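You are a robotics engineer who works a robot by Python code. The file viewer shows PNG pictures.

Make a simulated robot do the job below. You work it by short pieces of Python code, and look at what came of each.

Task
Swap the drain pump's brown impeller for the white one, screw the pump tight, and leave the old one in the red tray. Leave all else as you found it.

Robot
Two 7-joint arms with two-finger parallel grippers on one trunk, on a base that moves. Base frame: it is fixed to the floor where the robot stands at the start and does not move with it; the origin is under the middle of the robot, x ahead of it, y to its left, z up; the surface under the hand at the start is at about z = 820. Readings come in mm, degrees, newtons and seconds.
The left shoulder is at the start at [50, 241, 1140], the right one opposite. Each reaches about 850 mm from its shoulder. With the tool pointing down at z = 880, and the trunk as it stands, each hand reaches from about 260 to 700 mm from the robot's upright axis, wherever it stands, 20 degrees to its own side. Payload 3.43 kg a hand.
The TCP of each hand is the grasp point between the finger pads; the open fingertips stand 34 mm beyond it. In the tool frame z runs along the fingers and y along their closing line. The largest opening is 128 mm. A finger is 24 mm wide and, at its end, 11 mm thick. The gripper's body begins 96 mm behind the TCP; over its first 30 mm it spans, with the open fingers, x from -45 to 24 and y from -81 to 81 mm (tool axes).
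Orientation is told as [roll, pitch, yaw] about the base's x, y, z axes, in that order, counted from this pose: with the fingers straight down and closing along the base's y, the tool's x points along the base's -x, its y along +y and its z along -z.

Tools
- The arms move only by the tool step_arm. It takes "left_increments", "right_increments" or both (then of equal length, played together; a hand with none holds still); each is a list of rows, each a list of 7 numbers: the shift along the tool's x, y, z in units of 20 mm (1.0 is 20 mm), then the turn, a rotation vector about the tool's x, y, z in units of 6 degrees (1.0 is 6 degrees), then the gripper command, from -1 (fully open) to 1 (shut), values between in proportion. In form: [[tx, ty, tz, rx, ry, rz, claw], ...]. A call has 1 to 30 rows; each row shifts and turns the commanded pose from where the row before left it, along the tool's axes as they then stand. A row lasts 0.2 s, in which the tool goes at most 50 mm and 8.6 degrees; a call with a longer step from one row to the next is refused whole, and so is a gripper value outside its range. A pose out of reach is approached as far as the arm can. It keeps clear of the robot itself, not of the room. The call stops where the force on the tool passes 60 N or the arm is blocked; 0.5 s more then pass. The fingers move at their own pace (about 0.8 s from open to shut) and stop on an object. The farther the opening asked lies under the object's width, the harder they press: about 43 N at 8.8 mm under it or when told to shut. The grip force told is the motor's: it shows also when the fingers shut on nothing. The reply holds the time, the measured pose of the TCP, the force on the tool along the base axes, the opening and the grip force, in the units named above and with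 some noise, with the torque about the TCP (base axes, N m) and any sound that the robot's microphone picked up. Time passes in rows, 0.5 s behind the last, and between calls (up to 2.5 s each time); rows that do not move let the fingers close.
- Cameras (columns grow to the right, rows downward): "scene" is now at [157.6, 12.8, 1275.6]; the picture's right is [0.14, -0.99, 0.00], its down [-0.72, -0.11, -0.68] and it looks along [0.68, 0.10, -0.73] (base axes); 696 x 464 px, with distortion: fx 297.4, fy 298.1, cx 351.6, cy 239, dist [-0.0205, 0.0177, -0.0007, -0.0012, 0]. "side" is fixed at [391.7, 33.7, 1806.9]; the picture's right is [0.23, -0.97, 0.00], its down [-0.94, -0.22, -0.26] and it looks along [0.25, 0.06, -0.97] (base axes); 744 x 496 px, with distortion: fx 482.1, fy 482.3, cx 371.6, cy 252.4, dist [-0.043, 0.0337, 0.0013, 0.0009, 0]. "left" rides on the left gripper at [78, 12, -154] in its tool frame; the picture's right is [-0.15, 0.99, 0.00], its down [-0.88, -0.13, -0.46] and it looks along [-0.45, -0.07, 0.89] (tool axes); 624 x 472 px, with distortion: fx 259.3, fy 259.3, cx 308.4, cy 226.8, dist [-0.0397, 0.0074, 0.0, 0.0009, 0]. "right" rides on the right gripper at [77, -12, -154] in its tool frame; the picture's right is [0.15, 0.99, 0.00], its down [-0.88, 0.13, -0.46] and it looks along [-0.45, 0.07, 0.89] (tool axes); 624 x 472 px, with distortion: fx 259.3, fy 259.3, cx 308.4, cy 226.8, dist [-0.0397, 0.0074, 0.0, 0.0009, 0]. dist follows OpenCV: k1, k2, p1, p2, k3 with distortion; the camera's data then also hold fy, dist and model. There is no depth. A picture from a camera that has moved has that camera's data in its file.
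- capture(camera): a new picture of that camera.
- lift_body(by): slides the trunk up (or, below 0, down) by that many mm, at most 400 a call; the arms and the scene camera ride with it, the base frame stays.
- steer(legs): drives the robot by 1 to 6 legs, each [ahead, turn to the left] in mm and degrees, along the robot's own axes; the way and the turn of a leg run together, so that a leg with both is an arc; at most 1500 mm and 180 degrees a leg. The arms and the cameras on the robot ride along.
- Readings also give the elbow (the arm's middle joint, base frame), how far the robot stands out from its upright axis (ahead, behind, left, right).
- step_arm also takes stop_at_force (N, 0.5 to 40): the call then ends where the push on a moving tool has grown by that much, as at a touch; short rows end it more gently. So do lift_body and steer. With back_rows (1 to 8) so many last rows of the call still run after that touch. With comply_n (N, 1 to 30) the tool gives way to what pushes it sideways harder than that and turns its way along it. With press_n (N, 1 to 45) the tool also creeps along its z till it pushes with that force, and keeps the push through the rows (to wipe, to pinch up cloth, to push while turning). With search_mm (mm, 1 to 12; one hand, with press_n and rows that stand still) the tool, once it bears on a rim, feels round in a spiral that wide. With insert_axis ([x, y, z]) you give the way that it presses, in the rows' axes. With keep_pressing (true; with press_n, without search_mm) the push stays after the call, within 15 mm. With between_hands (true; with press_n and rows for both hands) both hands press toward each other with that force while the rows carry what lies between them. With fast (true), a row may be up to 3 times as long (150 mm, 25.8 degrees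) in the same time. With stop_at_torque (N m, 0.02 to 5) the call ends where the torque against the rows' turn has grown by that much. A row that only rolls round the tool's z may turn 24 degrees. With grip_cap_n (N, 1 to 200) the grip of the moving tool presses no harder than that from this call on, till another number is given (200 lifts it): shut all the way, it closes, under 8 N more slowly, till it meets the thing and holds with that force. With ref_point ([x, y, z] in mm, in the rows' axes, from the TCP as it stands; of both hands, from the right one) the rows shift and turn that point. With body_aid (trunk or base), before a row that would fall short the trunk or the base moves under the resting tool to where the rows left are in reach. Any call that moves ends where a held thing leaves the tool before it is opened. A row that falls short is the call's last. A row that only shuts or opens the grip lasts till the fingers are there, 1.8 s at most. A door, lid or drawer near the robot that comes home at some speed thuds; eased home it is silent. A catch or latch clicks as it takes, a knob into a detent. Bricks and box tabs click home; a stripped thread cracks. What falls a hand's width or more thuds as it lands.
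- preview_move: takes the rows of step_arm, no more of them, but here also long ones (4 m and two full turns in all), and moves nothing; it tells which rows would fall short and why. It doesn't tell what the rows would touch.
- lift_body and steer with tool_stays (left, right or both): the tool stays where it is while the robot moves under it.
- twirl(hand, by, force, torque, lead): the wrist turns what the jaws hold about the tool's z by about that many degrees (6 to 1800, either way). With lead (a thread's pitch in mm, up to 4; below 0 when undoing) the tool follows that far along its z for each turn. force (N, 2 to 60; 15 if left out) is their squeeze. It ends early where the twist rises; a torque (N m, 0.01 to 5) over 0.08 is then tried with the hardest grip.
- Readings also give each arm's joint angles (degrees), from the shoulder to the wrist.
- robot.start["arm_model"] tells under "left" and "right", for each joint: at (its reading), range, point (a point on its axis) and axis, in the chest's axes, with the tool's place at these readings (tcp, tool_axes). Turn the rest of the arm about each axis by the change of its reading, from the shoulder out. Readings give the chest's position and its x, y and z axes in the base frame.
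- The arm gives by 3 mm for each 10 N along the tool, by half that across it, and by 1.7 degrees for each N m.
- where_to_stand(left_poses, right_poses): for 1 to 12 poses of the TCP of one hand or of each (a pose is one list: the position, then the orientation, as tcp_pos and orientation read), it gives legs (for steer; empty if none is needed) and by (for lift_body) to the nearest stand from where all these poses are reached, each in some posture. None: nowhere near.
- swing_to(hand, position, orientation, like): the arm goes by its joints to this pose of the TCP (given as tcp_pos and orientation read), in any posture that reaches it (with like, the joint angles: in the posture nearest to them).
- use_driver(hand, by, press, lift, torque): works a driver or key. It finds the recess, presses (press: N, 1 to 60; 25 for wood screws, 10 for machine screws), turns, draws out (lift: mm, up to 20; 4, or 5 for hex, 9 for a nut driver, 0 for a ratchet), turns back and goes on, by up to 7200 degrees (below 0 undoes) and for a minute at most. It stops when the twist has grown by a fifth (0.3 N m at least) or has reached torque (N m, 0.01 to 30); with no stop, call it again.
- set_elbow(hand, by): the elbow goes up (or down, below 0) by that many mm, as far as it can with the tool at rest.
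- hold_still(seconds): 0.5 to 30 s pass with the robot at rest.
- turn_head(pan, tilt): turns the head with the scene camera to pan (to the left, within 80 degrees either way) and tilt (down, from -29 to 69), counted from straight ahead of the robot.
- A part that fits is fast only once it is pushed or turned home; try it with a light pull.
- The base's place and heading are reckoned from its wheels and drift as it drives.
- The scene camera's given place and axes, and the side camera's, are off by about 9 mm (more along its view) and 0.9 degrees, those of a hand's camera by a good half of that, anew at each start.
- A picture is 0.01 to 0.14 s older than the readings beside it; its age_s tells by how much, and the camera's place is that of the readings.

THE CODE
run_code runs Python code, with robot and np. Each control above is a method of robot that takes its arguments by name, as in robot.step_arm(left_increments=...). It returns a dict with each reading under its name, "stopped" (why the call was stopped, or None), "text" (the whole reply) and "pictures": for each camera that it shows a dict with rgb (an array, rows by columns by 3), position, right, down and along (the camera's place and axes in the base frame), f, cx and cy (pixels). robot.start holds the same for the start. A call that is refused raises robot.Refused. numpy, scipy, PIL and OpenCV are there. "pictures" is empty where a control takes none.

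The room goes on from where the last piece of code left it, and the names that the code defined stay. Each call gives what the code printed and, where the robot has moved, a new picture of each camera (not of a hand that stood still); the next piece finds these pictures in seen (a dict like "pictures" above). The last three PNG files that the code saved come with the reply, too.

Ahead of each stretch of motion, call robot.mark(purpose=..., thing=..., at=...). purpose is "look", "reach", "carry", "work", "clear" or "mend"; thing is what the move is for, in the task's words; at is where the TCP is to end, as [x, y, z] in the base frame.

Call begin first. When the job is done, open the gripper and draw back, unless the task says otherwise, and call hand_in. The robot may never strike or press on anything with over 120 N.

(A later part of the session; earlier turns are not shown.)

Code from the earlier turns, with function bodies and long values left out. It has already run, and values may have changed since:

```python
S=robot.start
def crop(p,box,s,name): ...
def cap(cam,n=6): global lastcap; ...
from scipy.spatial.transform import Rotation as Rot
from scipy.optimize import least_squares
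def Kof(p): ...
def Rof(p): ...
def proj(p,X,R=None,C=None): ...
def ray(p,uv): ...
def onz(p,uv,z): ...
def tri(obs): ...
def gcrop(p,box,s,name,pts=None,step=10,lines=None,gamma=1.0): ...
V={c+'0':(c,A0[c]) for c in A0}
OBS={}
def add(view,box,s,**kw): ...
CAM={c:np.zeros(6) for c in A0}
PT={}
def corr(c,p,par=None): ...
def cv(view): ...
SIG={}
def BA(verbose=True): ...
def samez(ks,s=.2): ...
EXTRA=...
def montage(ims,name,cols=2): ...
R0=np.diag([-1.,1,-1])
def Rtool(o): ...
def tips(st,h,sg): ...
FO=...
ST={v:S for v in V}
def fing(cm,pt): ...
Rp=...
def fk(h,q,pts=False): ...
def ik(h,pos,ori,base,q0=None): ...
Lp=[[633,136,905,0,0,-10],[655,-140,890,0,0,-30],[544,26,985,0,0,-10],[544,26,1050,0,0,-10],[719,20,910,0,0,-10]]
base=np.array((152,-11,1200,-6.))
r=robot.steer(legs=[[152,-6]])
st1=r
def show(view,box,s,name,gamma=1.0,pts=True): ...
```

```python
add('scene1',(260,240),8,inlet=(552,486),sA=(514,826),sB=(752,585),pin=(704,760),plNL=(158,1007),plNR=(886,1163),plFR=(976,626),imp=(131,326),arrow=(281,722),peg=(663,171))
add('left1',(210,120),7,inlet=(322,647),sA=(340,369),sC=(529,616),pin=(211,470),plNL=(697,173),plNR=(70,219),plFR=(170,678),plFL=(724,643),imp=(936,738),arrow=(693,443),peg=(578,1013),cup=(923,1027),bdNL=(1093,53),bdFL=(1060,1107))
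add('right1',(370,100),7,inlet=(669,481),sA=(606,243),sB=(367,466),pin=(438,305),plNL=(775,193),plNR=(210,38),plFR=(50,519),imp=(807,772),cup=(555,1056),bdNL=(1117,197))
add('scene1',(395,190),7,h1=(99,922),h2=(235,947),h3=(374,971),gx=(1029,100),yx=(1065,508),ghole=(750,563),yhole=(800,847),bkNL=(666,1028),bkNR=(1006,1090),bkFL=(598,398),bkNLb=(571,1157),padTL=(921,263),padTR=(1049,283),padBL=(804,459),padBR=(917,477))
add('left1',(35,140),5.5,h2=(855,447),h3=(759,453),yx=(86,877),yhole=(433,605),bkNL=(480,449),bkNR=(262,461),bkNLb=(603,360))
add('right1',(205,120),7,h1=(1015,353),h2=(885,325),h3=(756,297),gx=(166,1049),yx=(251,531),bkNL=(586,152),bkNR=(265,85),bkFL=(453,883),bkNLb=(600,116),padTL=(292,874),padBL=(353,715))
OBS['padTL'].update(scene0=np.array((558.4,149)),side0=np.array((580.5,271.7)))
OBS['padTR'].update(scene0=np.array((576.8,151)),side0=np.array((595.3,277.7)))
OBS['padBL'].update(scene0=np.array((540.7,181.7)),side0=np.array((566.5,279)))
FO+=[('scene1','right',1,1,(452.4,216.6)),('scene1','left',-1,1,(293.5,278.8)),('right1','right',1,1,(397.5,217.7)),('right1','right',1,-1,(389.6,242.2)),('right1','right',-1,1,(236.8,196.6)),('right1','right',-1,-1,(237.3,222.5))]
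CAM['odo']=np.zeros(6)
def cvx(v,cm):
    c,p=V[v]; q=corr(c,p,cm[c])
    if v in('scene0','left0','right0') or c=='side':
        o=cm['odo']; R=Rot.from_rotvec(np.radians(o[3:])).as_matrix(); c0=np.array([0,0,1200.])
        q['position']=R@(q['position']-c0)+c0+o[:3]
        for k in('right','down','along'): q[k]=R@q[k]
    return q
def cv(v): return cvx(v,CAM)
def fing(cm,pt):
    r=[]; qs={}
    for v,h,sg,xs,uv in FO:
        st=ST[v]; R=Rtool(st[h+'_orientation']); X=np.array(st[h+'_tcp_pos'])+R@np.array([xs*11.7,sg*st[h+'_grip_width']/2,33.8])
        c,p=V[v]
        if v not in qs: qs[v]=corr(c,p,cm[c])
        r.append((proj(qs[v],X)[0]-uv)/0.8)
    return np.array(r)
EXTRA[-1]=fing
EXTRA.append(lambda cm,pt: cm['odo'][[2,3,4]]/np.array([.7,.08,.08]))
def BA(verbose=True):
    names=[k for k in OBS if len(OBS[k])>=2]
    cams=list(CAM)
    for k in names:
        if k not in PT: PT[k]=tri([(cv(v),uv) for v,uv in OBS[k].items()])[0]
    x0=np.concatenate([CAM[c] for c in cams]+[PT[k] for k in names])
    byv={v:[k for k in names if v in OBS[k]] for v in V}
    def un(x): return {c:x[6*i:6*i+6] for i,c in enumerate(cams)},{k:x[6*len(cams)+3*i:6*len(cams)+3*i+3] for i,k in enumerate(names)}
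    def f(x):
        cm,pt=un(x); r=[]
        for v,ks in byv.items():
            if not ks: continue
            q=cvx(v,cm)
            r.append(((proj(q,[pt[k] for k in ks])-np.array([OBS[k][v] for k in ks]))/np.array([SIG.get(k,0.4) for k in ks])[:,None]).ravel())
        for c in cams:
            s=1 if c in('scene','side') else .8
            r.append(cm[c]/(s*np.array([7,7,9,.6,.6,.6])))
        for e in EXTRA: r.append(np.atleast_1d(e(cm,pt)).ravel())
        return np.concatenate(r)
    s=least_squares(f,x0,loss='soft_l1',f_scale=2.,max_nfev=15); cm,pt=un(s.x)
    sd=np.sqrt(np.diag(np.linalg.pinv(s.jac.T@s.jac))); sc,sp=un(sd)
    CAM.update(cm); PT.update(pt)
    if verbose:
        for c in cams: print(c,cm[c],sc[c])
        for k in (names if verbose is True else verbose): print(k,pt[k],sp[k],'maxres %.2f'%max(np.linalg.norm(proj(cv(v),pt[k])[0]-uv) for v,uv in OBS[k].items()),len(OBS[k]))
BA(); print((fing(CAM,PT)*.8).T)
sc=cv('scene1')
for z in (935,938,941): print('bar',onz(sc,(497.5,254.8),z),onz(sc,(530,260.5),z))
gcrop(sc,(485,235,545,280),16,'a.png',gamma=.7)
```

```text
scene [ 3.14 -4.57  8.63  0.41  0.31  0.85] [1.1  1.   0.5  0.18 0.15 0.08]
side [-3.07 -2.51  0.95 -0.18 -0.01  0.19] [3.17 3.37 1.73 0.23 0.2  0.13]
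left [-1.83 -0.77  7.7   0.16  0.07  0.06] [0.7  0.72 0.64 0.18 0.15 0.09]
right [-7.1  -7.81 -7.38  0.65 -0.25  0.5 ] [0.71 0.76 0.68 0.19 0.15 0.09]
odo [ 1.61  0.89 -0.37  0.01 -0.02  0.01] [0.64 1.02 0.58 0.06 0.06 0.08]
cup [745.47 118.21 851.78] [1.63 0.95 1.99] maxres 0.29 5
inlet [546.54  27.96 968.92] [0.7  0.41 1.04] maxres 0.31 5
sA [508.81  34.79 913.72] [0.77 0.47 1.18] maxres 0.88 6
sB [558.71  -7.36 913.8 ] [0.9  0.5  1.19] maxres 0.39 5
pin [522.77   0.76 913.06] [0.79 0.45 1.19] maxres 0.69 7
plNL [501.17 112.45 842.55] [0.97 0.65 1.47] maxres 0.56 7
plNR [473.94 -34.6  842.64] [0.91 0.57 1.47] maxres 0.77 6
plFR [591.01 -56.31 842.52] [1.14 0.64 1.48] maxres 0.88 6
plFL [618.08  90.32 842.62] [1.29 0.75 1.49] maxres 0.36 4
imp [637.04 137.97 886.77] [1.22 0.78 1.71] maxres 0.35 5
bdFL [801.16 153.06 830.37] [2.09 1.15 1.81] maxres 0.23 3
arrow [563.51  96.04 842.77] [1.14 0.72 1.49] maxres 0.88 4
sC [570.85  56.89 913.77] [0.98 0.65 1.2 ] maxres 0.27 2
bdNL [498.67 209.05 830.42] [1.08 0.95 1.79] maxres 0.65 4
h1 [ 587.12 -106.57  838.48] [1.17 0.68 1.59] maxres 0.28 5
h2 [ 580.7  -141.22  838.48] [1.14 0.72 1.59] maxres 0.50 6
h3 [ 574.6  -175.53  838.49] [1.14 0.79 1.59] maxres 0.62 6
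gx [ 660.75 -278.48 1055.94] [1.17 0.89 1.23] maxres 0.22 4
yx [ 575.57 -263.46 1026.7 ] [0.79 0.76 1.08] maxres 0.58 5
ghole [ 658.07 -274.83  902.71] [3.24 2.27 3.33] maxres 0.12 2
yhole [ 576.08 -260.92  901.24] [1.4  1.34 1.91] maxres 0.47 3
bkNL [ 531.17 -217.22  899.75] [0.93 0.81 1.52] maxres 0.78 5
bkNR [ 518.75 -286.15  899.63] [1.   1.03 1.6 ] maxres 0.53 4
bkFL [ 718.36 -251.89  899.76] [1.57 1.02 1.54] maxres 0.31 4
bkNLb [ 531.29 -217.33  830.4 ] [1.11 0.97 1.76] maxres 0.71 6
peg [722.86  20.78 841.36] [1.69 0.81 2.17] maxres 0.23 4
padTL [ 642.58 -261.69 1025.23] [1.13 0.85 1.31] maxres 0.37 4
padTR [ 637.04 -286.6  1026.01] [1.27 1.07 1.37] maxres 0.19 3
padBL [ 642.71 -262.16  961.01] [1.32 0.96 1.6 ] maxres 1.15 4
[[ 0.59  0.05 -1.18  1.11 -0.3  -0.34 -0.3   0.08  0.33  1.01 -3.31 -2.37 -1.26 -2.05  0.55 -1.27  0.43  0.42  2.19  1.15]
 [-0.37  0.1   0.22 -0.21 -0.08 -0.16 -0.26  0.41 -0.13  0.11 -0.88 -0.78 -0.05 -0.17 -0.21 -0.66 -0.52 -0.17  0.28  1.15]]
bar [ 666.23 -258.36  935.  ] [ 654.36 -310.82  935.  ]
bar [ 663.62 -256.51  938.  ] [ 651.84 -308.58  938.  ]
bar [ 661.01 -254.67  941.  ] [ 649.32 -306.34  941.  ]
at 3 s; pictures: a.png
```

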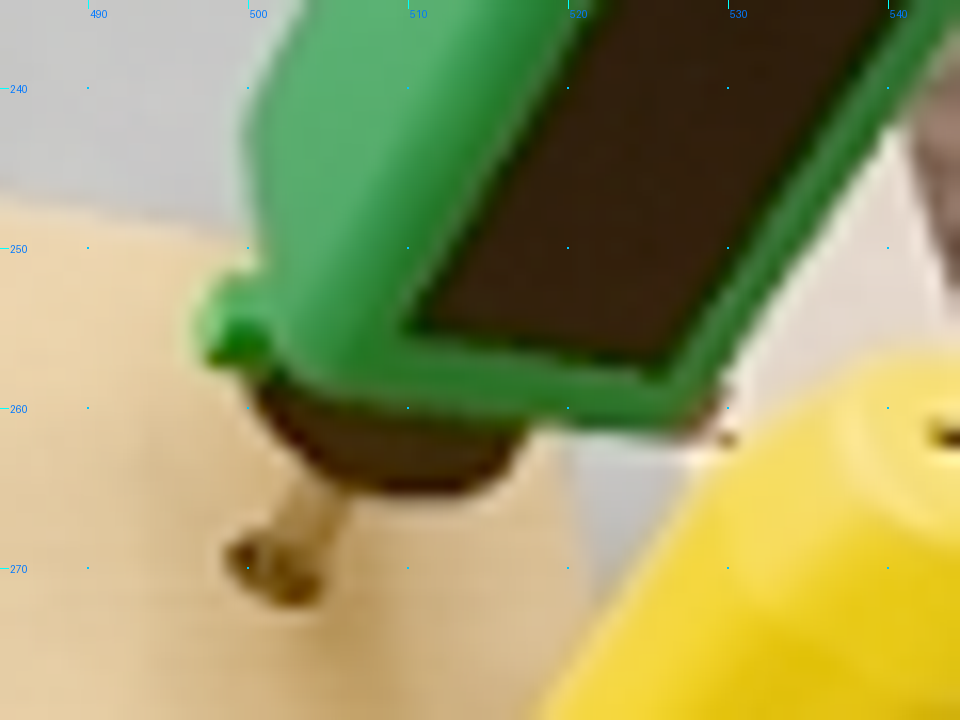

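```python
from scipy.spatial.transform import Slerp
last=st1
GR={'left':-1.,'right':-1.}
def claw(w): return float(np.clip(1-2*w/128.,-1,1))
def pose(h,st=None):
    st=st or last; return np.array(st[h+'_tcp_pos'],float),Rtool(st[h+'_orientation'])
def ori(R): return Rot.from_matrix(R@R0).as_euler('xyz',degrees=True)
def dense(p0,Ra,wps,blend):
    Ps=[p0]+[np.array(w[0],float) for w in wps]; Rs=[Ra]+[(Rtool(w[1]) if np.ndim(w[1])==1 else w[1]) for w in wps]
    L=[max(np.linalg.norm(Ps[i+1]-Ps[i]),5*np.degrees(Rot.from_matrix(Rs[i].T@Rs[i+1]).magnitude()),1e-3) for i in range(len(wps))]
    s=np.r_[0,np.cumsum(L)]; sl=Slerp(s,Rot.from_matrix(Rs)); Ps=np.array(Ps)
    def at(t):
        b=min(blend,t,s[-1]-t); ts=np.clip(t+np.linspace(-b,b,9),0,s[-1])
        return np.array([np.interp(ts,s,Ps[:,k]).mean() for k in range(3)]),sl(ts).mean().as_matrix()
    return at,s[-1]
def prof(n):
    if n<=2: return np.arange(1,n+1)/n
    w=np.minimum(1,np.minimum(np.arange(n)+.6,n-np.arange(n)-.4)/2.2); return np.cumsum(w)/w.sum()
def nrows(L,v):
    n=1
    while np.diff(np.r_[0,prof(n)]).max()*L>v: n+=1
    return n
CMD={}
def plan(moves,v=38,blend=25,grip=None,tail=0,fromcmd=True):
    D={h:dense(*(CMD[h] if (fromcmd and h in CMD) else pose(h)),w,blend) for h,w in moves.items()}
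    n=max(nrows(L,v) for _,L in D.values()); out={}; ends={}
    for h,(at,L) in D.items():
        p,R=at(0); rows=[]; g1=GR[h] if not grip or h not in grip else grip[h]
        for i,f in enumerate(prof(n)):
            p2,R2=at(min(f*L,L))
            rows.append([*(R.T@(p2-p)/20),*(np.degrees(Rot.from_matrix(R.T@R2).as_rotvec())/6),g1]); p,R=p2,R2
        rows+=[[0,0,0,0,0,0,g1]]*tail
        out[h+'_increments']=[[float(x) for x in r] for r in rows]; ends[h]=(p,R,g1)
    return out,ends
def brief(r,hs=('left','right')):
    print('t',r['clock'],'stopped:',r['stopped'],'chest',r['chest position'])
    for h in hs: print(' ',h,r[h+'_tcp_pos'],r[h+'_orientation'],'F',r[h+'_force'],'T',r[h+'_ft_torque'],'w',r[h+'_grip_width'],r[h+'_finger_force'])
    for k in r:
        if k not in S and k!='text': print('  ',k,r[k])
def go(moves,v=38,blend=25,grip=None,tail=0,fromcmd=True,**kw):
    global last
    rows,ends=plan(moves,v,blend,grip,tail,fromcmd)
    last=robot.step_arm(**rows,**kw)
    for h,(p,R,g) in ends.items():
        GR[h]=g
        if last['stopped'] or 'press_n' in kw or 'comply_n' in kw: CMD.pop(h,None)
        else: CMD[h]=(p,R)
    brief(last,list(moves)); return last
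def prev(moves,**kw):
    rows,_=plan(moves,**kw); print(len(list(rows.values())[0]),'rows:',robot.preview_move(**rows)['text'])
print([onz(cv(v),OBS['ghole'][v],899.75) for v in OBS['ghole']])
LPARK=([600,205,1015],[-55,0,-10])
prev({'right':[([660.7,-278.2,1112],[0,0,-101]),([660.7,-278.2,995],[0,0,-101])],'left':[LPARK]})
```

```text
[array([ 662.  , -277.35,  899.75]), array([ 660.39, -276.41,  899.75])]
18 rows: every row is in reach
at 3 s; pictures: scene, side
```

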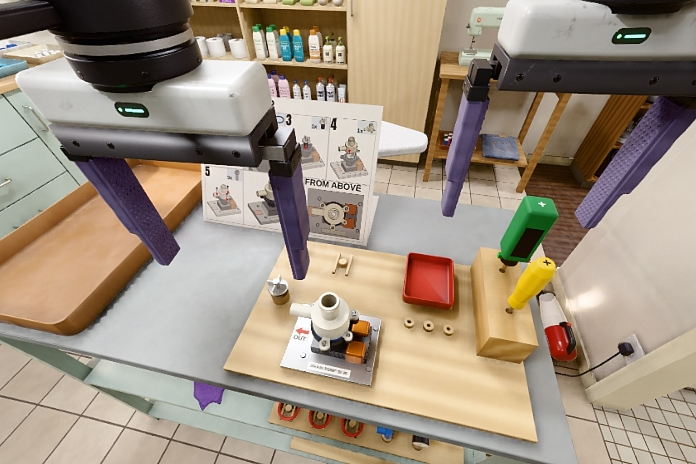

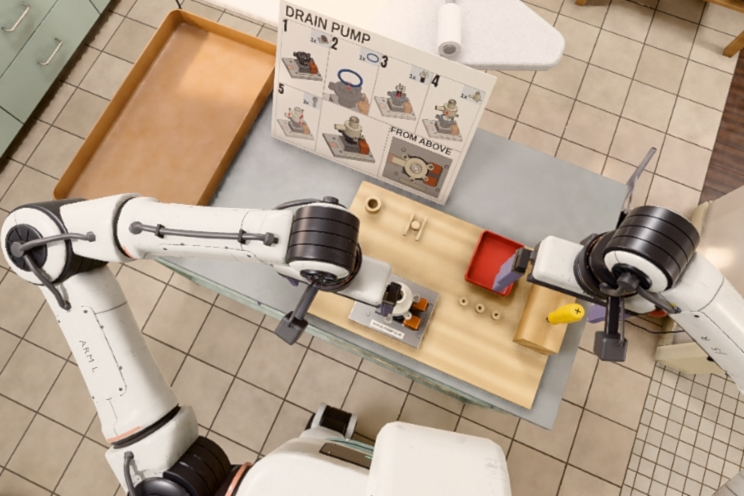

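```python
robot.mark(purpose="reach",thing="electric screwdriver",at=[660.7,-278.2,995])
go({'right':[([660.7,-278.2,1108],[0,0,-101])],'left':[LPARK]},grip={'right':claw(66),'left':1.0})
def snap(tag,cams=('scene','left','right'),n=5):
    for c in cams: V[c+tag]=(c,cap(c,n)); ST[c+tag]=last
MOUNT={'left':np.array([77.6,11.5,-153.6]),'right':np.array([77.4,-11.5,-153.6])}
def mountR(h):
    a=-MOUNT[h]/np.linalg.norm(MOUNT[h]); 
    a=np.array([-0.4500,(0.066 if h=='right' else -0.066),0.8906]); a/=np.linalg.norm(a)
    r=np.cross(a,[0,0,1.]); r/=np.linalg.norm(r); r*=np.sign(r[1]); return np.array([r,np.cross(a,r),a]).T
def tcp_from_cam(h,p):
    R=Rof(p)@mountR(h).T; return p['position']-R@MOUNT[h],ori(R)
snap('2')
for t in '012':
  for h in('left','right'): print(h,t,*tcp_from_cam(h,V[h+t][1]),ST[h+t][h+'_tcp_pos'],ST[h+t][h+'_orientation'])
show('right2',(170,0,470,330),4,'a.png')
show('left2',(150,60,450,330),4,'b.png')
```

```text
t 6.3 stopped: None chest [152.0, -7.5, 1201.1]
  right [659.3, -277.6, 1108.8] [0.2, 0.1, -101.3] F [0.0, -0.6, 0.3] T [0.02, -0.03, -0.01] w 66.0 0.1
  left [599.8, 205.1, 1014.3] [-55.1, 0.2, -9.8] F [-0.1, -0.8, 0.0] T [0.02, -0.01, 0.01] w 0.0 33.1
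   left joints allow a turn about the tool's z of [180.0, -170.0]
   right joints allow a turn about the tool's z of [220.0, -130.0]
left 0 [ 338.58  154.2  1074.74] [ 0.01  0.04 -0.03] [338.7, 155.1, 1075.7] [0.0, 0.2, 0.0]
right 0 [ 420.78 -124.17 1098.34] [-0.   -0.03 -0.05] [421.6, -127.3, 1097.9] [0.0, 0.0, -0.1]
left 1 [ 505.08  111.65 1134.63] [ 0.02 -0.03 -5.89] [506.0, 112.2, 1135.2] [0.0, 0.0, -6.0]
right 1 [ 558.95 -176.06 1158.2 ] [-0.01 -0.07 -5.75] [559.5, -176.5, 1157.7] [-0.1, 0.0, -5.8]
left 2 [ 597.57  204.24 1015.35] [-55.12   0.12  -9.83] [599.8, 205.1, 1014.3] [-55.1, 0.2, -9.8]
right 2 [ 659.64 -276.2  1109.35] [   0.31    0.16 -101.21] [659.3, -277.6, 1108.8] [0.2, 0.1, -101.3]
at 6 s; pictures: scene, right, left, side, a.png, b.png
```

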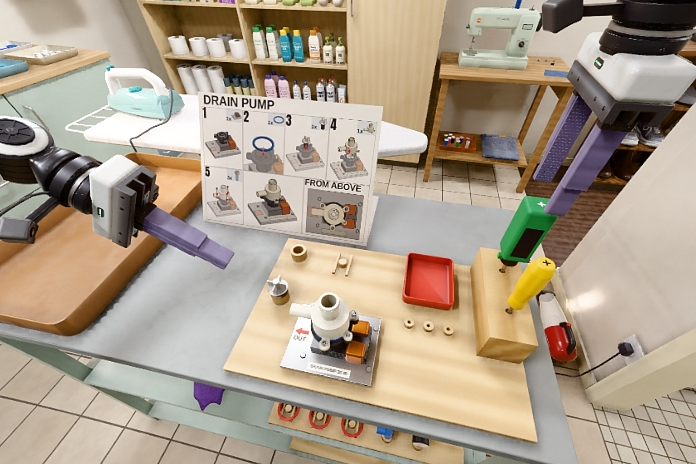

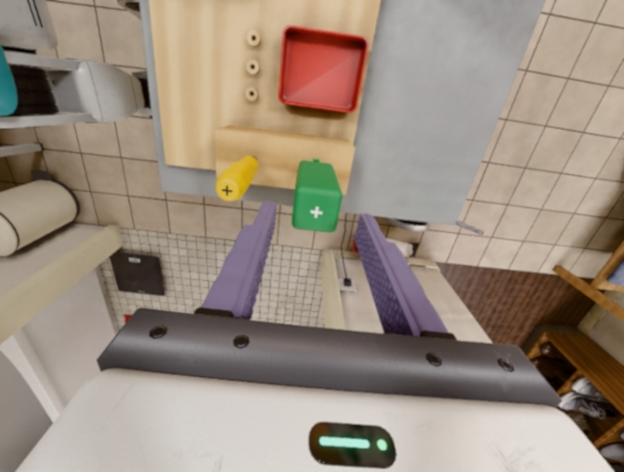

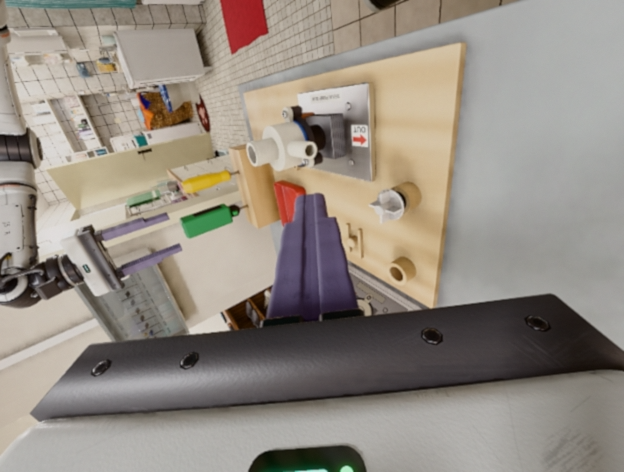

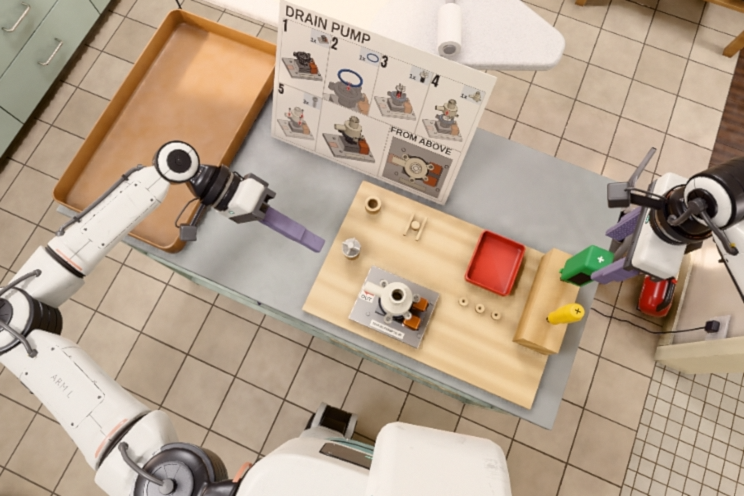

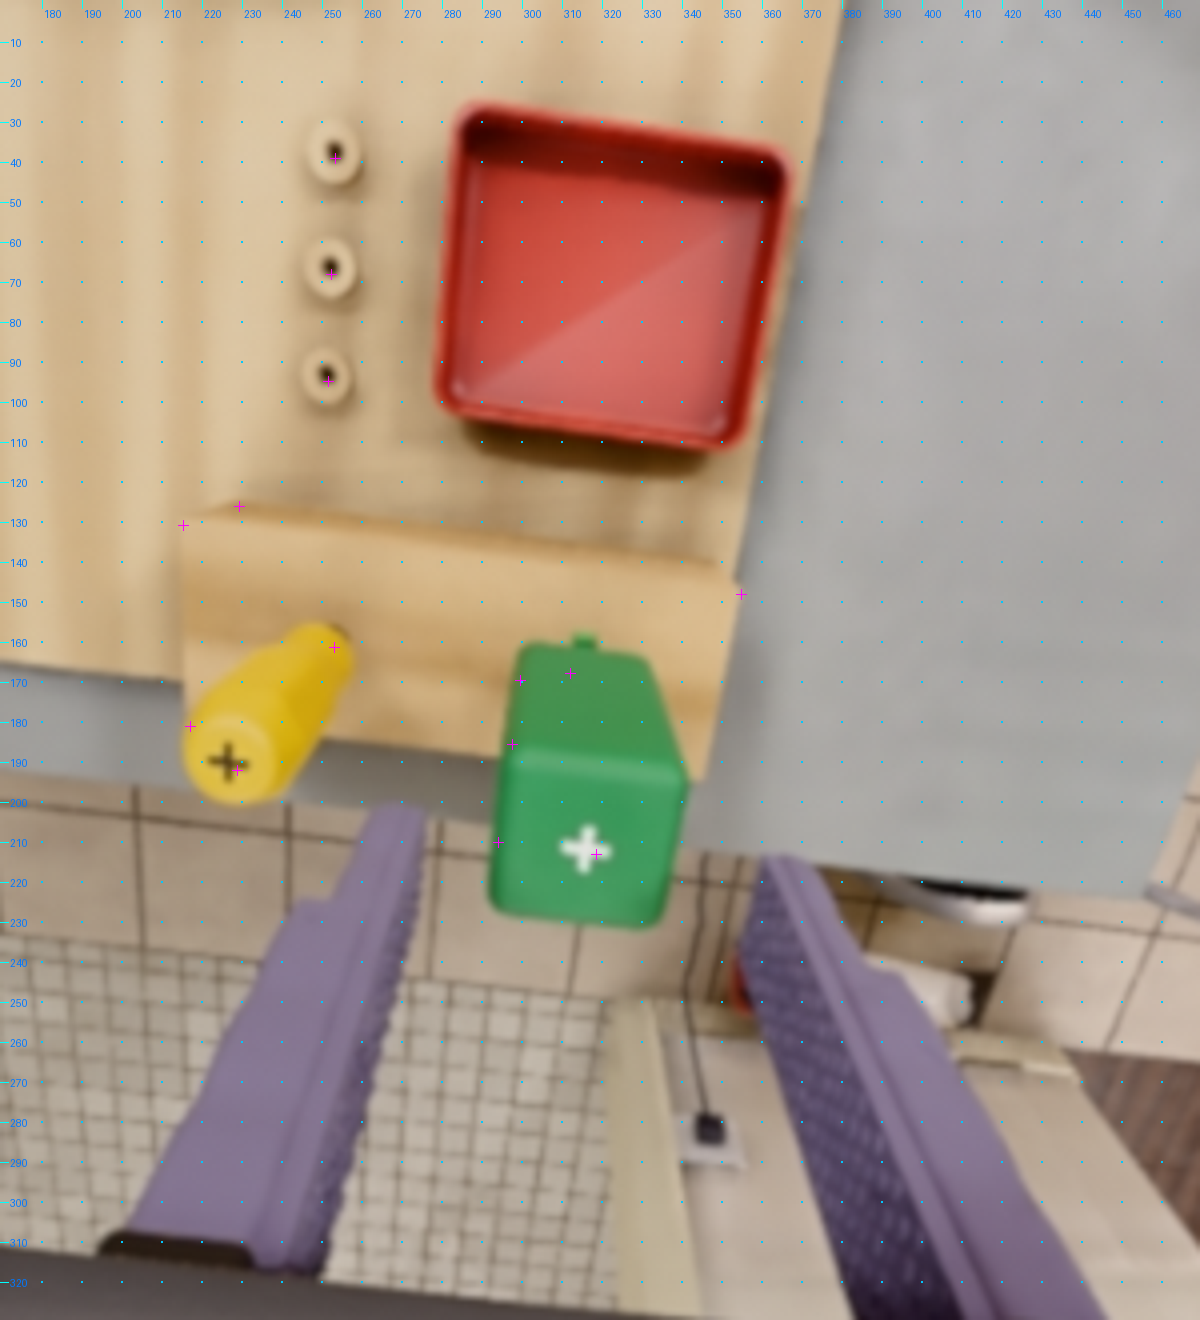

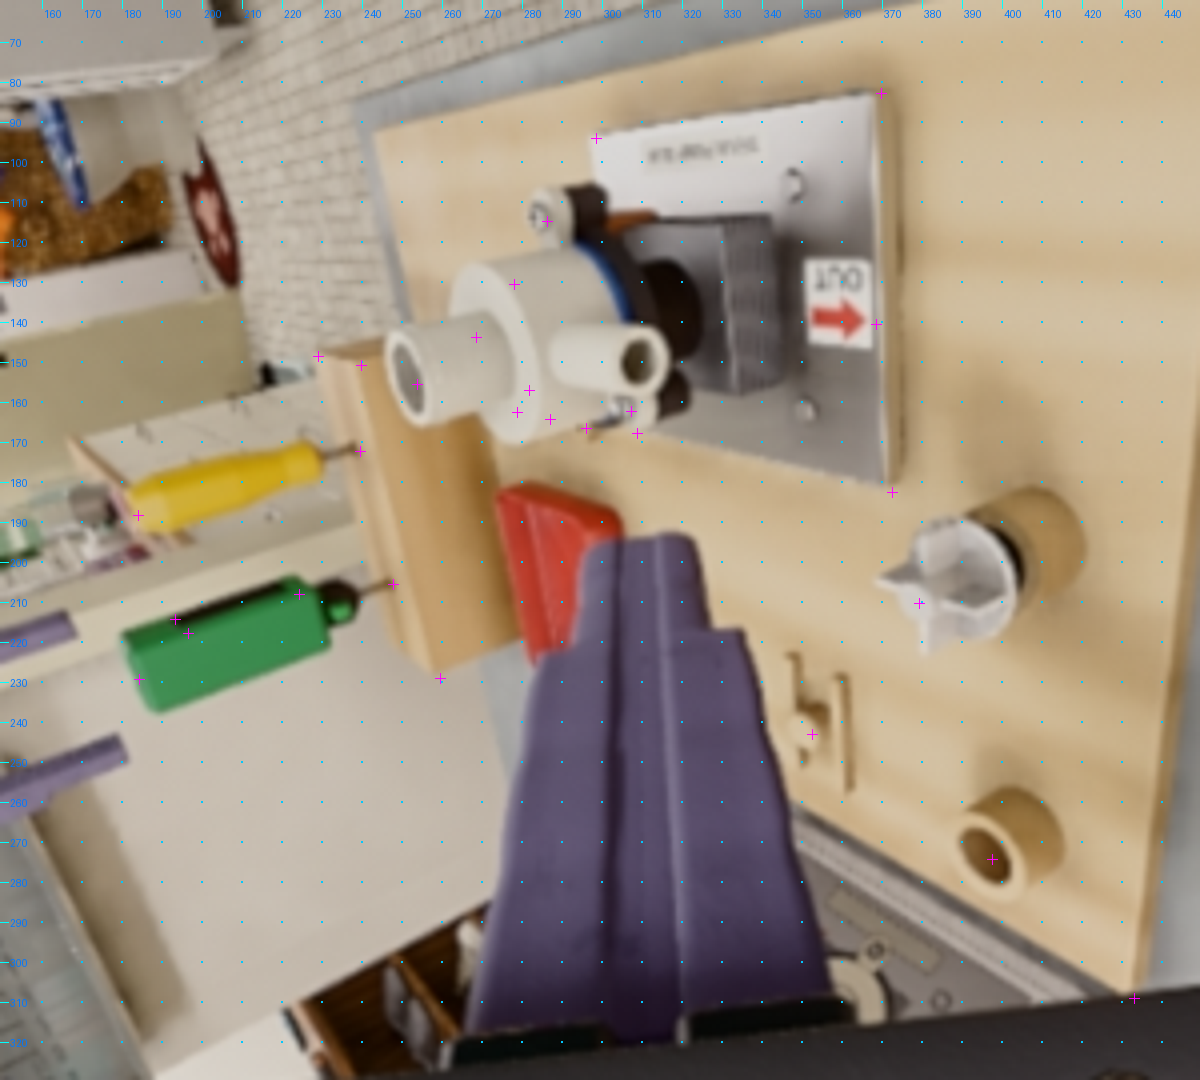

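```python
MOUNT={'left':np.array([78.2,11.5,-153.5]),'right':np.array([77.5,-11.5,-154.1])}
def fixview(v,w=0.5):
    c,p=V[v]
    if 'pos_given' not in p: p['pos_given']=np.array(p['position'])
    if c in MOUNT:
        R=Rof(p)@mountR(c).T; p['position']=(1-w)*p['pos_given']+w*(np.array(ST[v][c+'_tcp_pos'])+R@MOUNT[c])
for v in V: fixview(v,1. if v=='right0' else .5)
def hp(h,tag):
    p=V[h+tag][1]; R=Rof(p)@mountR(h).T; return p['position']-R@MOUNT[h],R
def snap(tag,cams=('scene','left','right'),n=5):
    for c in cams: V[c+tag]=(c,cap(c,n)); ST[c+tag]=last; fixview(c+tag)
def fing(cm,pt):
    r=[]; qs={}
    for v,h,sg,xs,uv in FO:
        c,p=V[v]; t,R=HP[(h,v[len(c):])]; X=t+R@np.array([xs*11.7,sg*ST[v][h+'_grip_width']/2,33.8])
        if v not in qs: qs[v]=corr(c,p,cm[c])
        r.append((proj(qs[v],X)[0]-uv)/0.8)
    return np.array(r)
EXTRA[-2]=fing
def dark(view,uv,r=3,sign=1):
    g=V[view][1]['rgb'].astype(float).mean(2)*sign; uv=np.array(uv,float)
    for it in range(6):
        u0,v0=np.round(uv).astype(int); R=int(r+2); yy,xx=np.mgrid[v0-R:v0+R+1,u0-R:u0+R+1]; P=g[v0-R:v0+R+1,u0-R:u0+R+1]
        d=np.hypot(xx-uv[0],yy-uv[1]); m=np.clip(r+.5-d,0,1); bg=np.median(P[(d>r-.7)&(d<r+.9)]); lo=P[d<r].min()
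        w=np.clip(bg-.25*(bg-lo)-P,0,None)*m; uv=np.array([(w*xx).sum(),(w*yy).sum()])/w.sum()
    return uv
add('right2',(170,0),4,h1=(335,151),h2=(331,266),h3=(327,374),gx=(585,849),yx=(228,762),bkNL=(183,518),bkFL=(742,586))
add('left2',(150,60),4,inlet=(409,377),sA=(539,215),sC=(619,408),plNL=(872,91),plNR=(590,134),plFL=(883,485),arrow=(868,319),cup=(985,854),imp=(908,598),peg=(805,731),bkFL=(434,675))
for k in('h1','h2','h3'):
    for v in OBS[k]: OBS[k][v]=dark(v,OBS[k][v],3.5 if v=='right2' else 2.8)
FO+=[('right2','right',-1,1,(276.0,201.0)),('right2','right',1,1,(359.8,213.0)),('left2','right',1,1,(181.5,249.0)),('left2','right',-1,1,(165.8,212.0))][:2]
HP={(h,t):hp(h,t) for h in MOUNT for t in '012'}
for k in('plNL','plNR','plFL','plFR','arrow','bkNL','bkNR','bkFL','bkNLb','bdNL','bdFL','padBL','padTL','padTR'): SIG[k]=.7
EXTRA.append(samez(['bkNL','bkNR','ghole','yhole']))
BA(); print((fing(CAM,PT)*.8).T)
print([ (v,(proj(cv(v),PT['gx'])[0]-uv)) for v,uv in OBS['gx'].items()])
t,R=hp('right','2'); X=onz(cv('right2'),OBS['gx']['right2'],PT['gx'][2]); print(X,t,ori(R))
```

```text
scene [ 3.09 -3.63  9.69  0.62  0.36  0.76] [0.93 0.69 0.49 0.1  0.12 0.07]
side [-5.38  2.08  4.96  0.09  0.2   0.05] [3.23 2.76 1.32 0.17 0.2  0.12]
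left [-2.59 -1.02  8.5  -0.03  0.04  0.12] [0.61 0.52 0.58 0.1  0.11 0.08]
right [-5.82 -9.   -7.42  0.39 -0.2   0.28] [0.46 0.39 0.45 0.07 0.08 0.08]
odo [ 1.49  1.09  0.37  0.03 -0.03  0.01] [0.57 1.12 0.57 0.07 0.05 0.09]
cup [744.01 117.44 855.46] [0.79 0.59 0.7 ] maxres 0.46 6
inlet [546.05  27.66 971.07] [0.43 0.39 0.47] maxres 0.59 6
sA [508.64  34.51 916.56] [0.46 0.43 0.49] maxres 1.34 7
sB [558.38  -7.79 916.68] [0.54 0.45 0.53] maxres 0.79 5
pin [523.16   0.39 914.63] [0.49 0.4  0.77] maxres 0.71 7
plNL [501.57 111.31 845.33] [0.64 0.62 0.64] maxres 0.54 8
plNR [474.56 -34.97 845.39] [0.61 0.63 0.68] maxres 0.87 7
plFR [591.22 -56.37 845.39] [0.76 0.67 0.72] maxres 0.99 6
plFL [617.28  89.51 845.56] [0.88 0.77 0.69] maxres 0.82 5
imp [636.   136.8  890.26] [0.55 0.5  0.56] maxres 0.60 6
bdFL [800.87 152.17 832.83] [1.71 1.14 1.39] maxres 0.30 3
arrow [563.42  95.26 845.56] [0.76 0.73 0.68] maxres 0.50 5
sC [570.6   56.04 916.78] [0.54 0.62 0.53] maxres 0.85 3
bdNL [499.16 207.73 832.8 ] [0.93 0.98 1.36] maxres 0.76 4
h1 [ 588.17 -106.75  840.35] [0.45 0.4  0.8 ] maxres 0.29 6
h2 [ 581.59 -141.06  840.36] [0.42 0.36 0.8 ] maxres 0.30 7
h3 [ 575.63 -175.3   840.37] [0.4  0.35 0.8 ] maxres 0.29 7
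gx [ 659.48 -276.42 1058.68] [0.37 0.38 0.73] maxres 0.42 5
yx [ 575.37 -261.92 1028.61] [0.29 0.31 0.61] maxres 0.46 6
ghole [ 660.81 -275.67  902.6 ] [1.12 0.84 0.97] maxres 0.38 2
yhole [ 576.96 -260.62  902.61] [0.71 0.72 0.96] maxres 0.42 3
bkNL [ 531.95 -216.28  902.56] [0.57 0.54 0.95] maxres 1.03 6
bkNR [ 519.2  -284.52  902.57] [0.69 0.77 0.96] maxres 0.59 4
bkFL [ 718.22 -250.32  902.61] [0.76 0.7  0.97] maxres 1.01 6
bkNLb [ 532.26 -216.87  832.79] [0.75 0.76 1.35] maxres 0.53 6
peg [721.97  20.14 845.15] [0.79 0.6  0.83] maxres 0.30 5
padTL [ 641.66 -259.93 1027.93] [1.2  0.89 1.49] maxres 0.43 4
padTR [ 636.26 -284.99 1028.46] [1.48 1.26 1.6 ] maxres 0.30 3
padBL [ 641.95 -260.5   964.04] [1.37 1.   1.86] maxres 0.84 4
[[ 0.41 -0.21 -1.11  1.24  0.03  0.08 -0.31  0.09  0.54  1.22 -1.14 -0.41  1.   -1.33  0.48 -1.43 -0.64 -0.71  1.   -0.04  1.32 -0.19]
 [-0.38  0.11  0.51  0.12  0.38  0.31 -0.46  0.19 -0.29 -0.09 -0.68 -0.66 -0.33 -0.46  0.19 -0.27 -0.38 -0.06 -0.13  0.72  0.59 -0.62]]
[('scene0', array([-0.14,  0.07])), ('side0', array([-0.1, -0. ])), ('scene1', array([-0.03, -0.42])), ('right1', array([-0.15, -0.27])), ('right2', array([0.01, 0.04]))]
[ 659.47 -276.38 1058.68] [ 659.46 -276.95 1108.82] [   0.31    0.16 -101.21]
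at 6 s; pictures: none, as the robot has not moved
```

```python
def pose(h,st=None):
    st=st or last
    p=robot.capture(camera=h)['pictures'][h]
    R=Rof(p)@mountR(h).T
    return .5*(p['position']-R@MOUNT[h])+.5*np.array(st[h+'_tcp_pos'],float),R
CMD.clear()
go({'right':[([660.0,-276.1,997],[0,0,-101.2])]},v=28)
p,R=pose('right'); print(p,ori(R))
def grip(h,g,n=1,**kw):
    global last
    last=robot.step_arm(**{h+'_increments':[[0,0,0,0,0,0,g]]*n},**kw); GR[h]=g; brief(last,[h]); return last
if np.linalg.norm(p[:2]-[660,-276.1])<1.6:
    grip('right',1.0)
    p,R=pose('right'); print(p,ori(R)); DRV_HOME=(p,R)
```

```text
t 7.8 stopped: None chest [152.1, -7.3, 1201.3]
  right [660.6, -277.5, 996.3] [-0.3, 0.1, -101.2] F [0.2, 0.4, 1.2] T [-0.01, 0.01, -0.03] w 66.0 0.0
   right joints allow a turn about the tool's z of [220.0, -130.0]
[ 660.64 -277.02  996.23] [  -0.3     0.06 -101.03]
t 9.0 stopped: None chest [152.2, -7.4, 1201.3]
  right [660.7, -277.7, 996.6] [-0.2, 0.1, -101.2] F [0.2, 0.5, -0.2] T [0.01, 0.02, 0.06] w 41.7 43.2
   left_mean force [-0.15, 0.05, -0.06]
   right_mean force [0.07, -0.17, 0.08]
   right joints allow a turn about the tool's z of [220.0, -130.0]
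[ 660.76 -277.2   996.52] [  -0.21    0.09 -101.05]
at 9 s; pictures: scene, right, side
```

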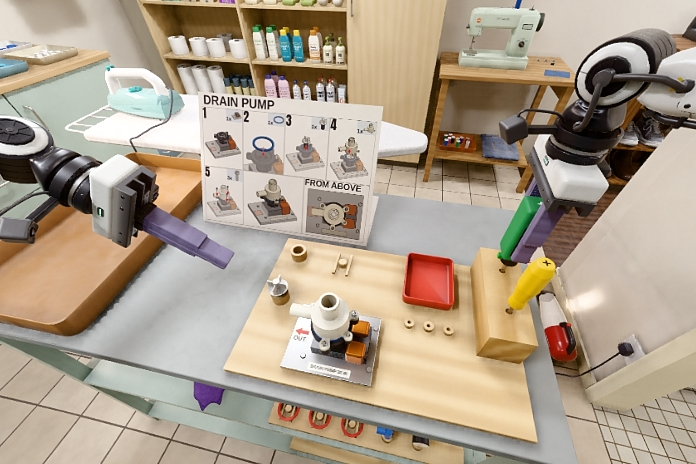

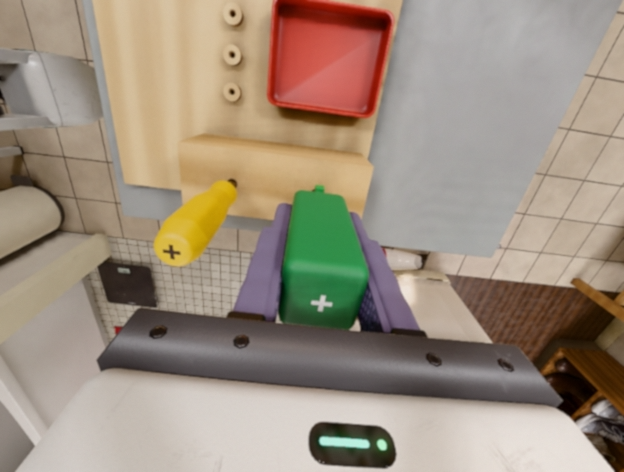

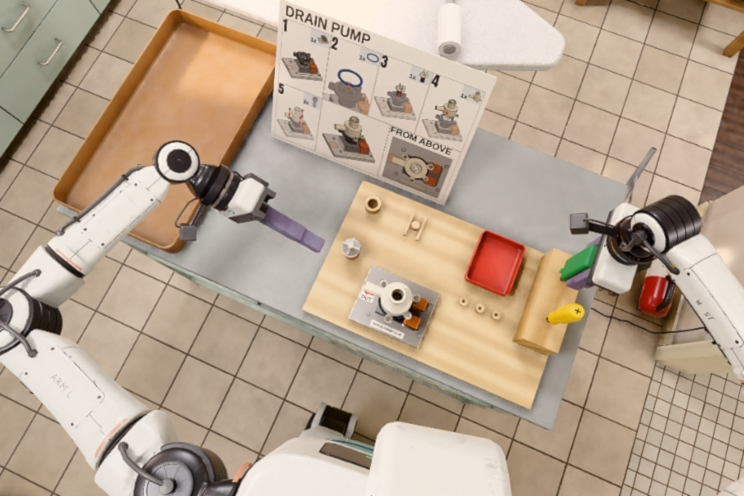

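```python
snap('3',('right',))
CMD['right']=(np.array([660.9,-277.5,996.3]),Rtool([-0.25,0,-101]))
robot.mark(purpose="carry",thing="electric screwdriver to the pump's front screw",at=[508,34.5,1105])
go({'right':[([660.7,-276.8,1100],[0,0,-101]),([630,-160,1115],[0,0,-70]),([495,-25,1112],[0,0,-20]),([506,34.5,1105],[0,0,-10])]},v=32,blend=20,tail=1)
snap('4'); p,R=pose('right'); print(p,ori(R))
show('right4',(240,120,400,240),7,'a.png')
show('left4',(130,60,330,200),6,'b.png')
show('scene4',(270,190,390,370),6,'c.png')
```

```text
t 13.9 stopped: None chest [152.4, -7.6, 1200.4]
  right [506.4, 35.0, 1105.6] [0.2, 0.0, -10.1] F [0.0, -0.6, -3.4] T [-0.02, 0.01, -0.03] w 41.7 43.2
   right joints allow a turn about the tool's z of [290.0, -90.0]
[ 505.82   36.33 1105.43] [  0.2    0.06 -10.13]
at 14 s; pictures: scene, right, side, a.png, b.png, c.png
```

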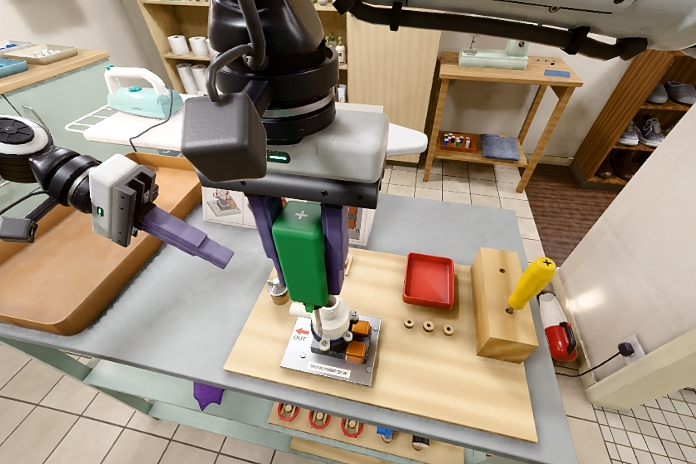

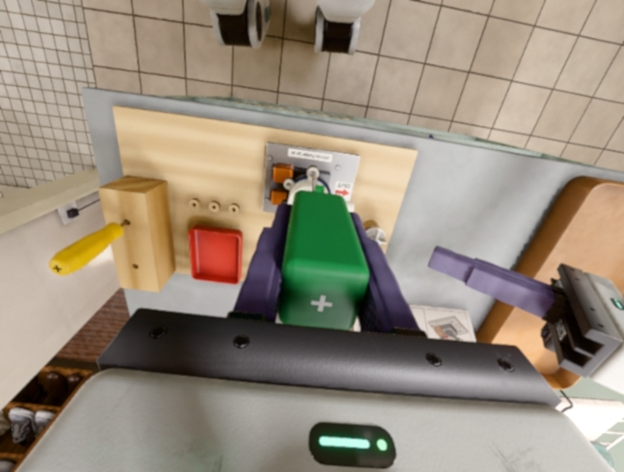

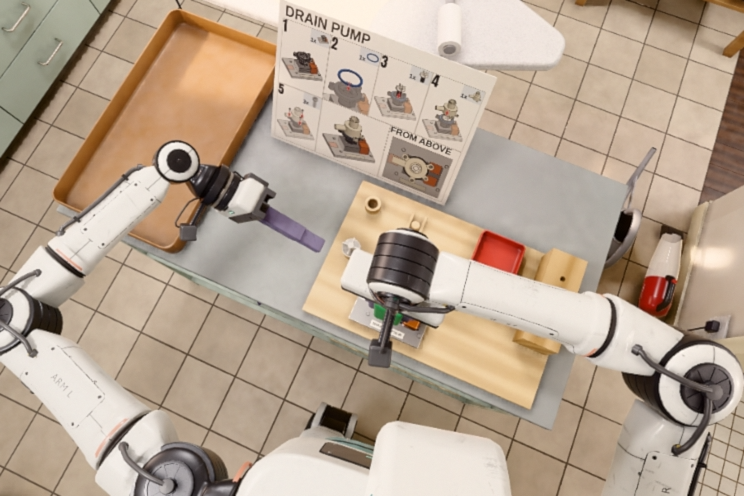

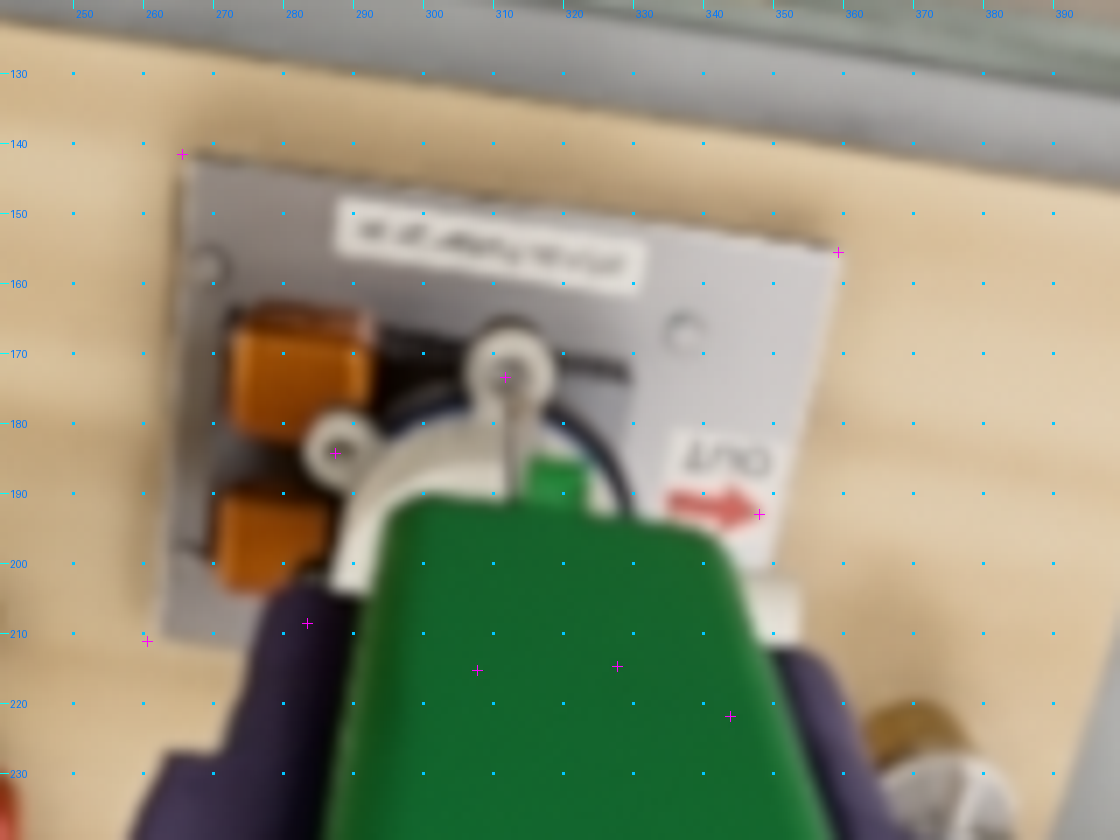

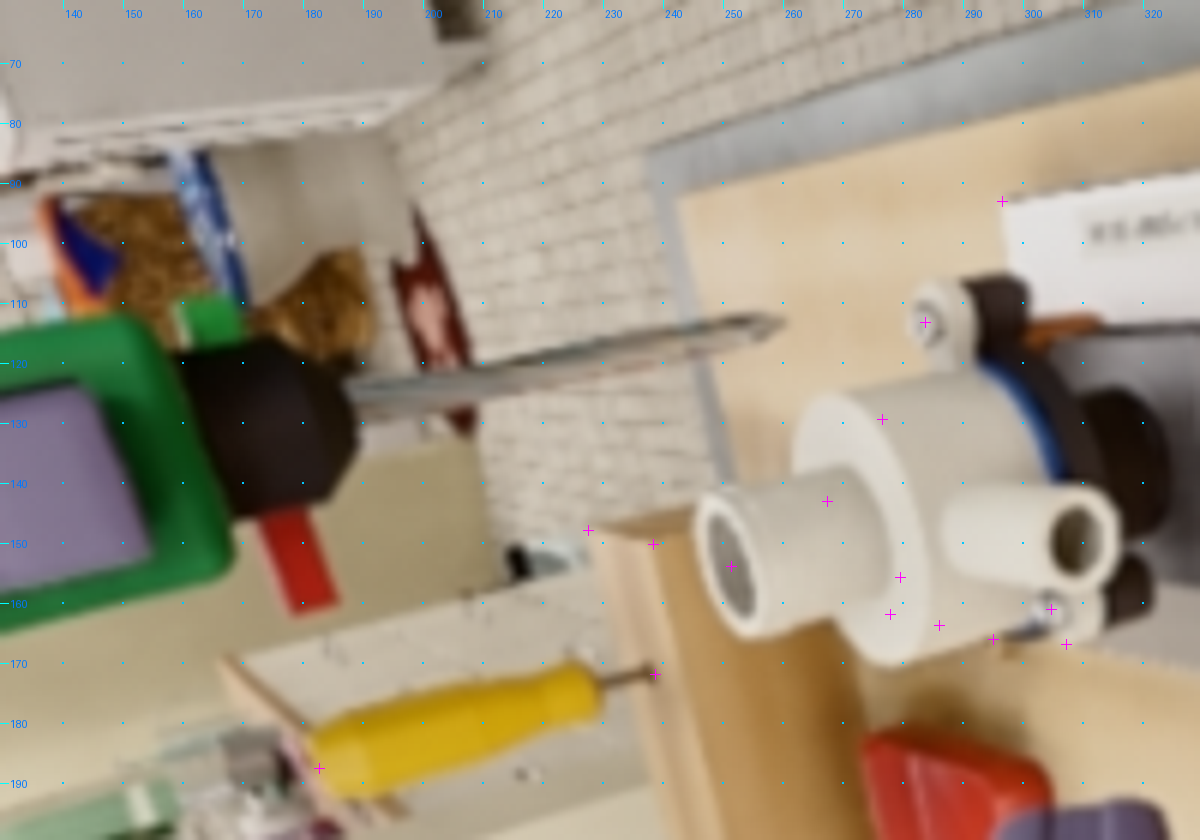

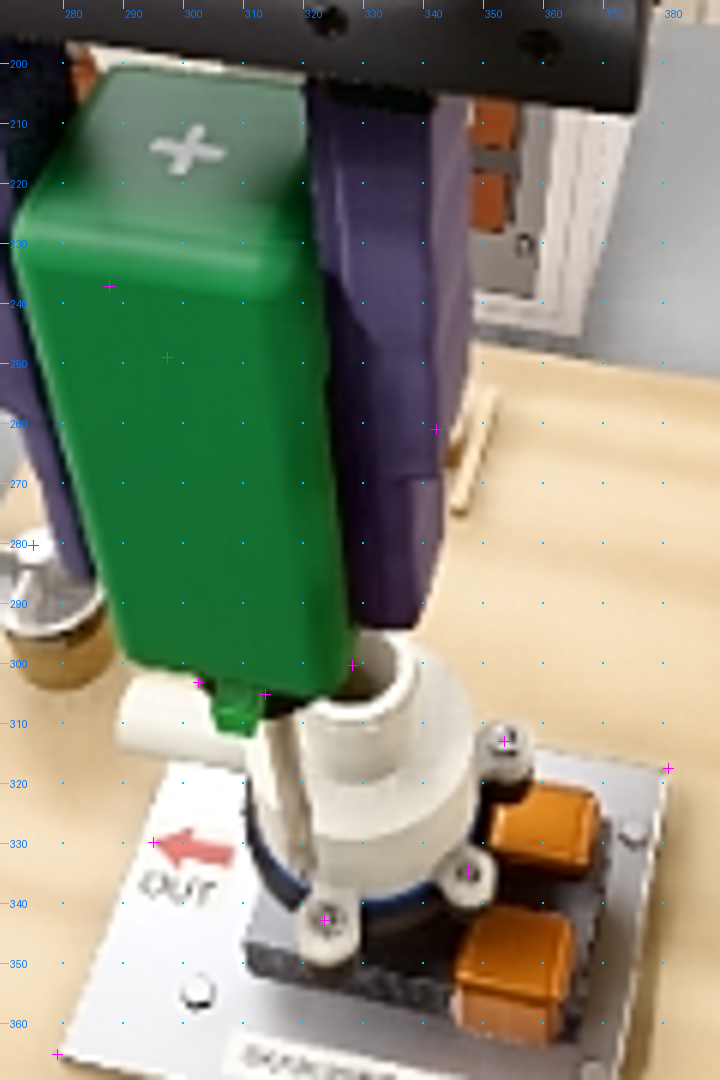

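```python
a=gcrop(cv('left4'),(240,98,295,128),16,None,step=5)
b=gcrop(cv('scene4'),(300,322,355,352),16,None,step=5)
c=gcrop(cv('right4'),(285,162,340,192),16,None,step=5)
montage([a,b,c],'a.png',1)
L,Sc,Rr=cv('left4'),cv('scene4'),cv('right4')
tip,e=tri([(L,(261,113.2)),(Sc,(321.2,335))]); print('tip',tip,e)
sA,e=tri([(L,(284.0,113.4)),(Sc,(323.6,342.6))]); print('sA',sA,e)
t,R=hp('right','4'); print(t,ST['right4']['right_tcp_pos'],tcp_from_cam('right',dict(V['right4'][1],position=V['right4'][1]['pos_given'])))
print('tip tool',R.T@(tip-t))
top,e=tri([(Rr,(321.3,302.8)),(Sc,(300.5,214.4))]); print('top',top,e,R.T@(top-t))
g,e=tri([(L,(164.3,109)),(Sc,(308.7,309.5)),(Rr,(319.3,187))]); print('green',g,e,R.T@(g-t))
def onplane(p,uv,X0,n):
    c,d=ray(p,uv); return c+d*((X0-c)@n)/(d@n)
for nm,uv in dict(tip=(261,113.2),bit0=(190,125.3),bit1=(250,114.8),red1=(178.5,162),red2=(186.2,160),gr1=(160.5,109.5),gr2=(168,108.5)).items(): print(nm,R.T@(onplane(L,uv,t,R[:,1])-t))
print(V['left4'][1]['pos_given'],V['left2'][1]['pos_given'],V['scene4'][1]['position'],V['scene2'][1]['position'],V['scene1'][1]['position'])
```

```text
tip [504.5   35.59 947.96] [array([-0.2,  0.7]), array([-0.3,  0.8])]
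sA [508.98  34.72 916.55] [array([-0. ,  0.1]), array([-0.1,  0.1])]
[ 505.82   36.33 1105.43] [506.4, 35.0, 1105.6] (array([ 505.25,   37.66, 1105.26]), array([  0.2 ,   0.06, -10.13]))
tip tool [  1.    -1.52 157.47]
top [ 506.     35.75 1166.02] [array([-0.1,  0.2]), array([-0.2,  0.4])] [ -0.21  -0.32 -60.59]
green [ 484.46   39.51 1049.83] [array([-0.1,  0.9]), array([-0.8,  0.4]), array([-0.5, -0.5])] [21.53 -0.82 55.62]
tip [  1.76   0.   157.19]
bit0 [ 3.4   0.   74.68]
bit1 [  2.28   0.   143.04]
red1 [-29.34   0.    51.68]
red2 [-29.3    0.    59.74]
gr1 [22.42  0.   52.41]
gr2 [22.22  0.   59.35]
[ 544.2  348.1 1094.1] [ 543.9  348.1 1093.9] [ 310.9  -10.6 1336. ] [ 310.5  -10.9 1336.6] [ 310.6  -10.6 1336.5]
at 14 s; pictures: a.png
```

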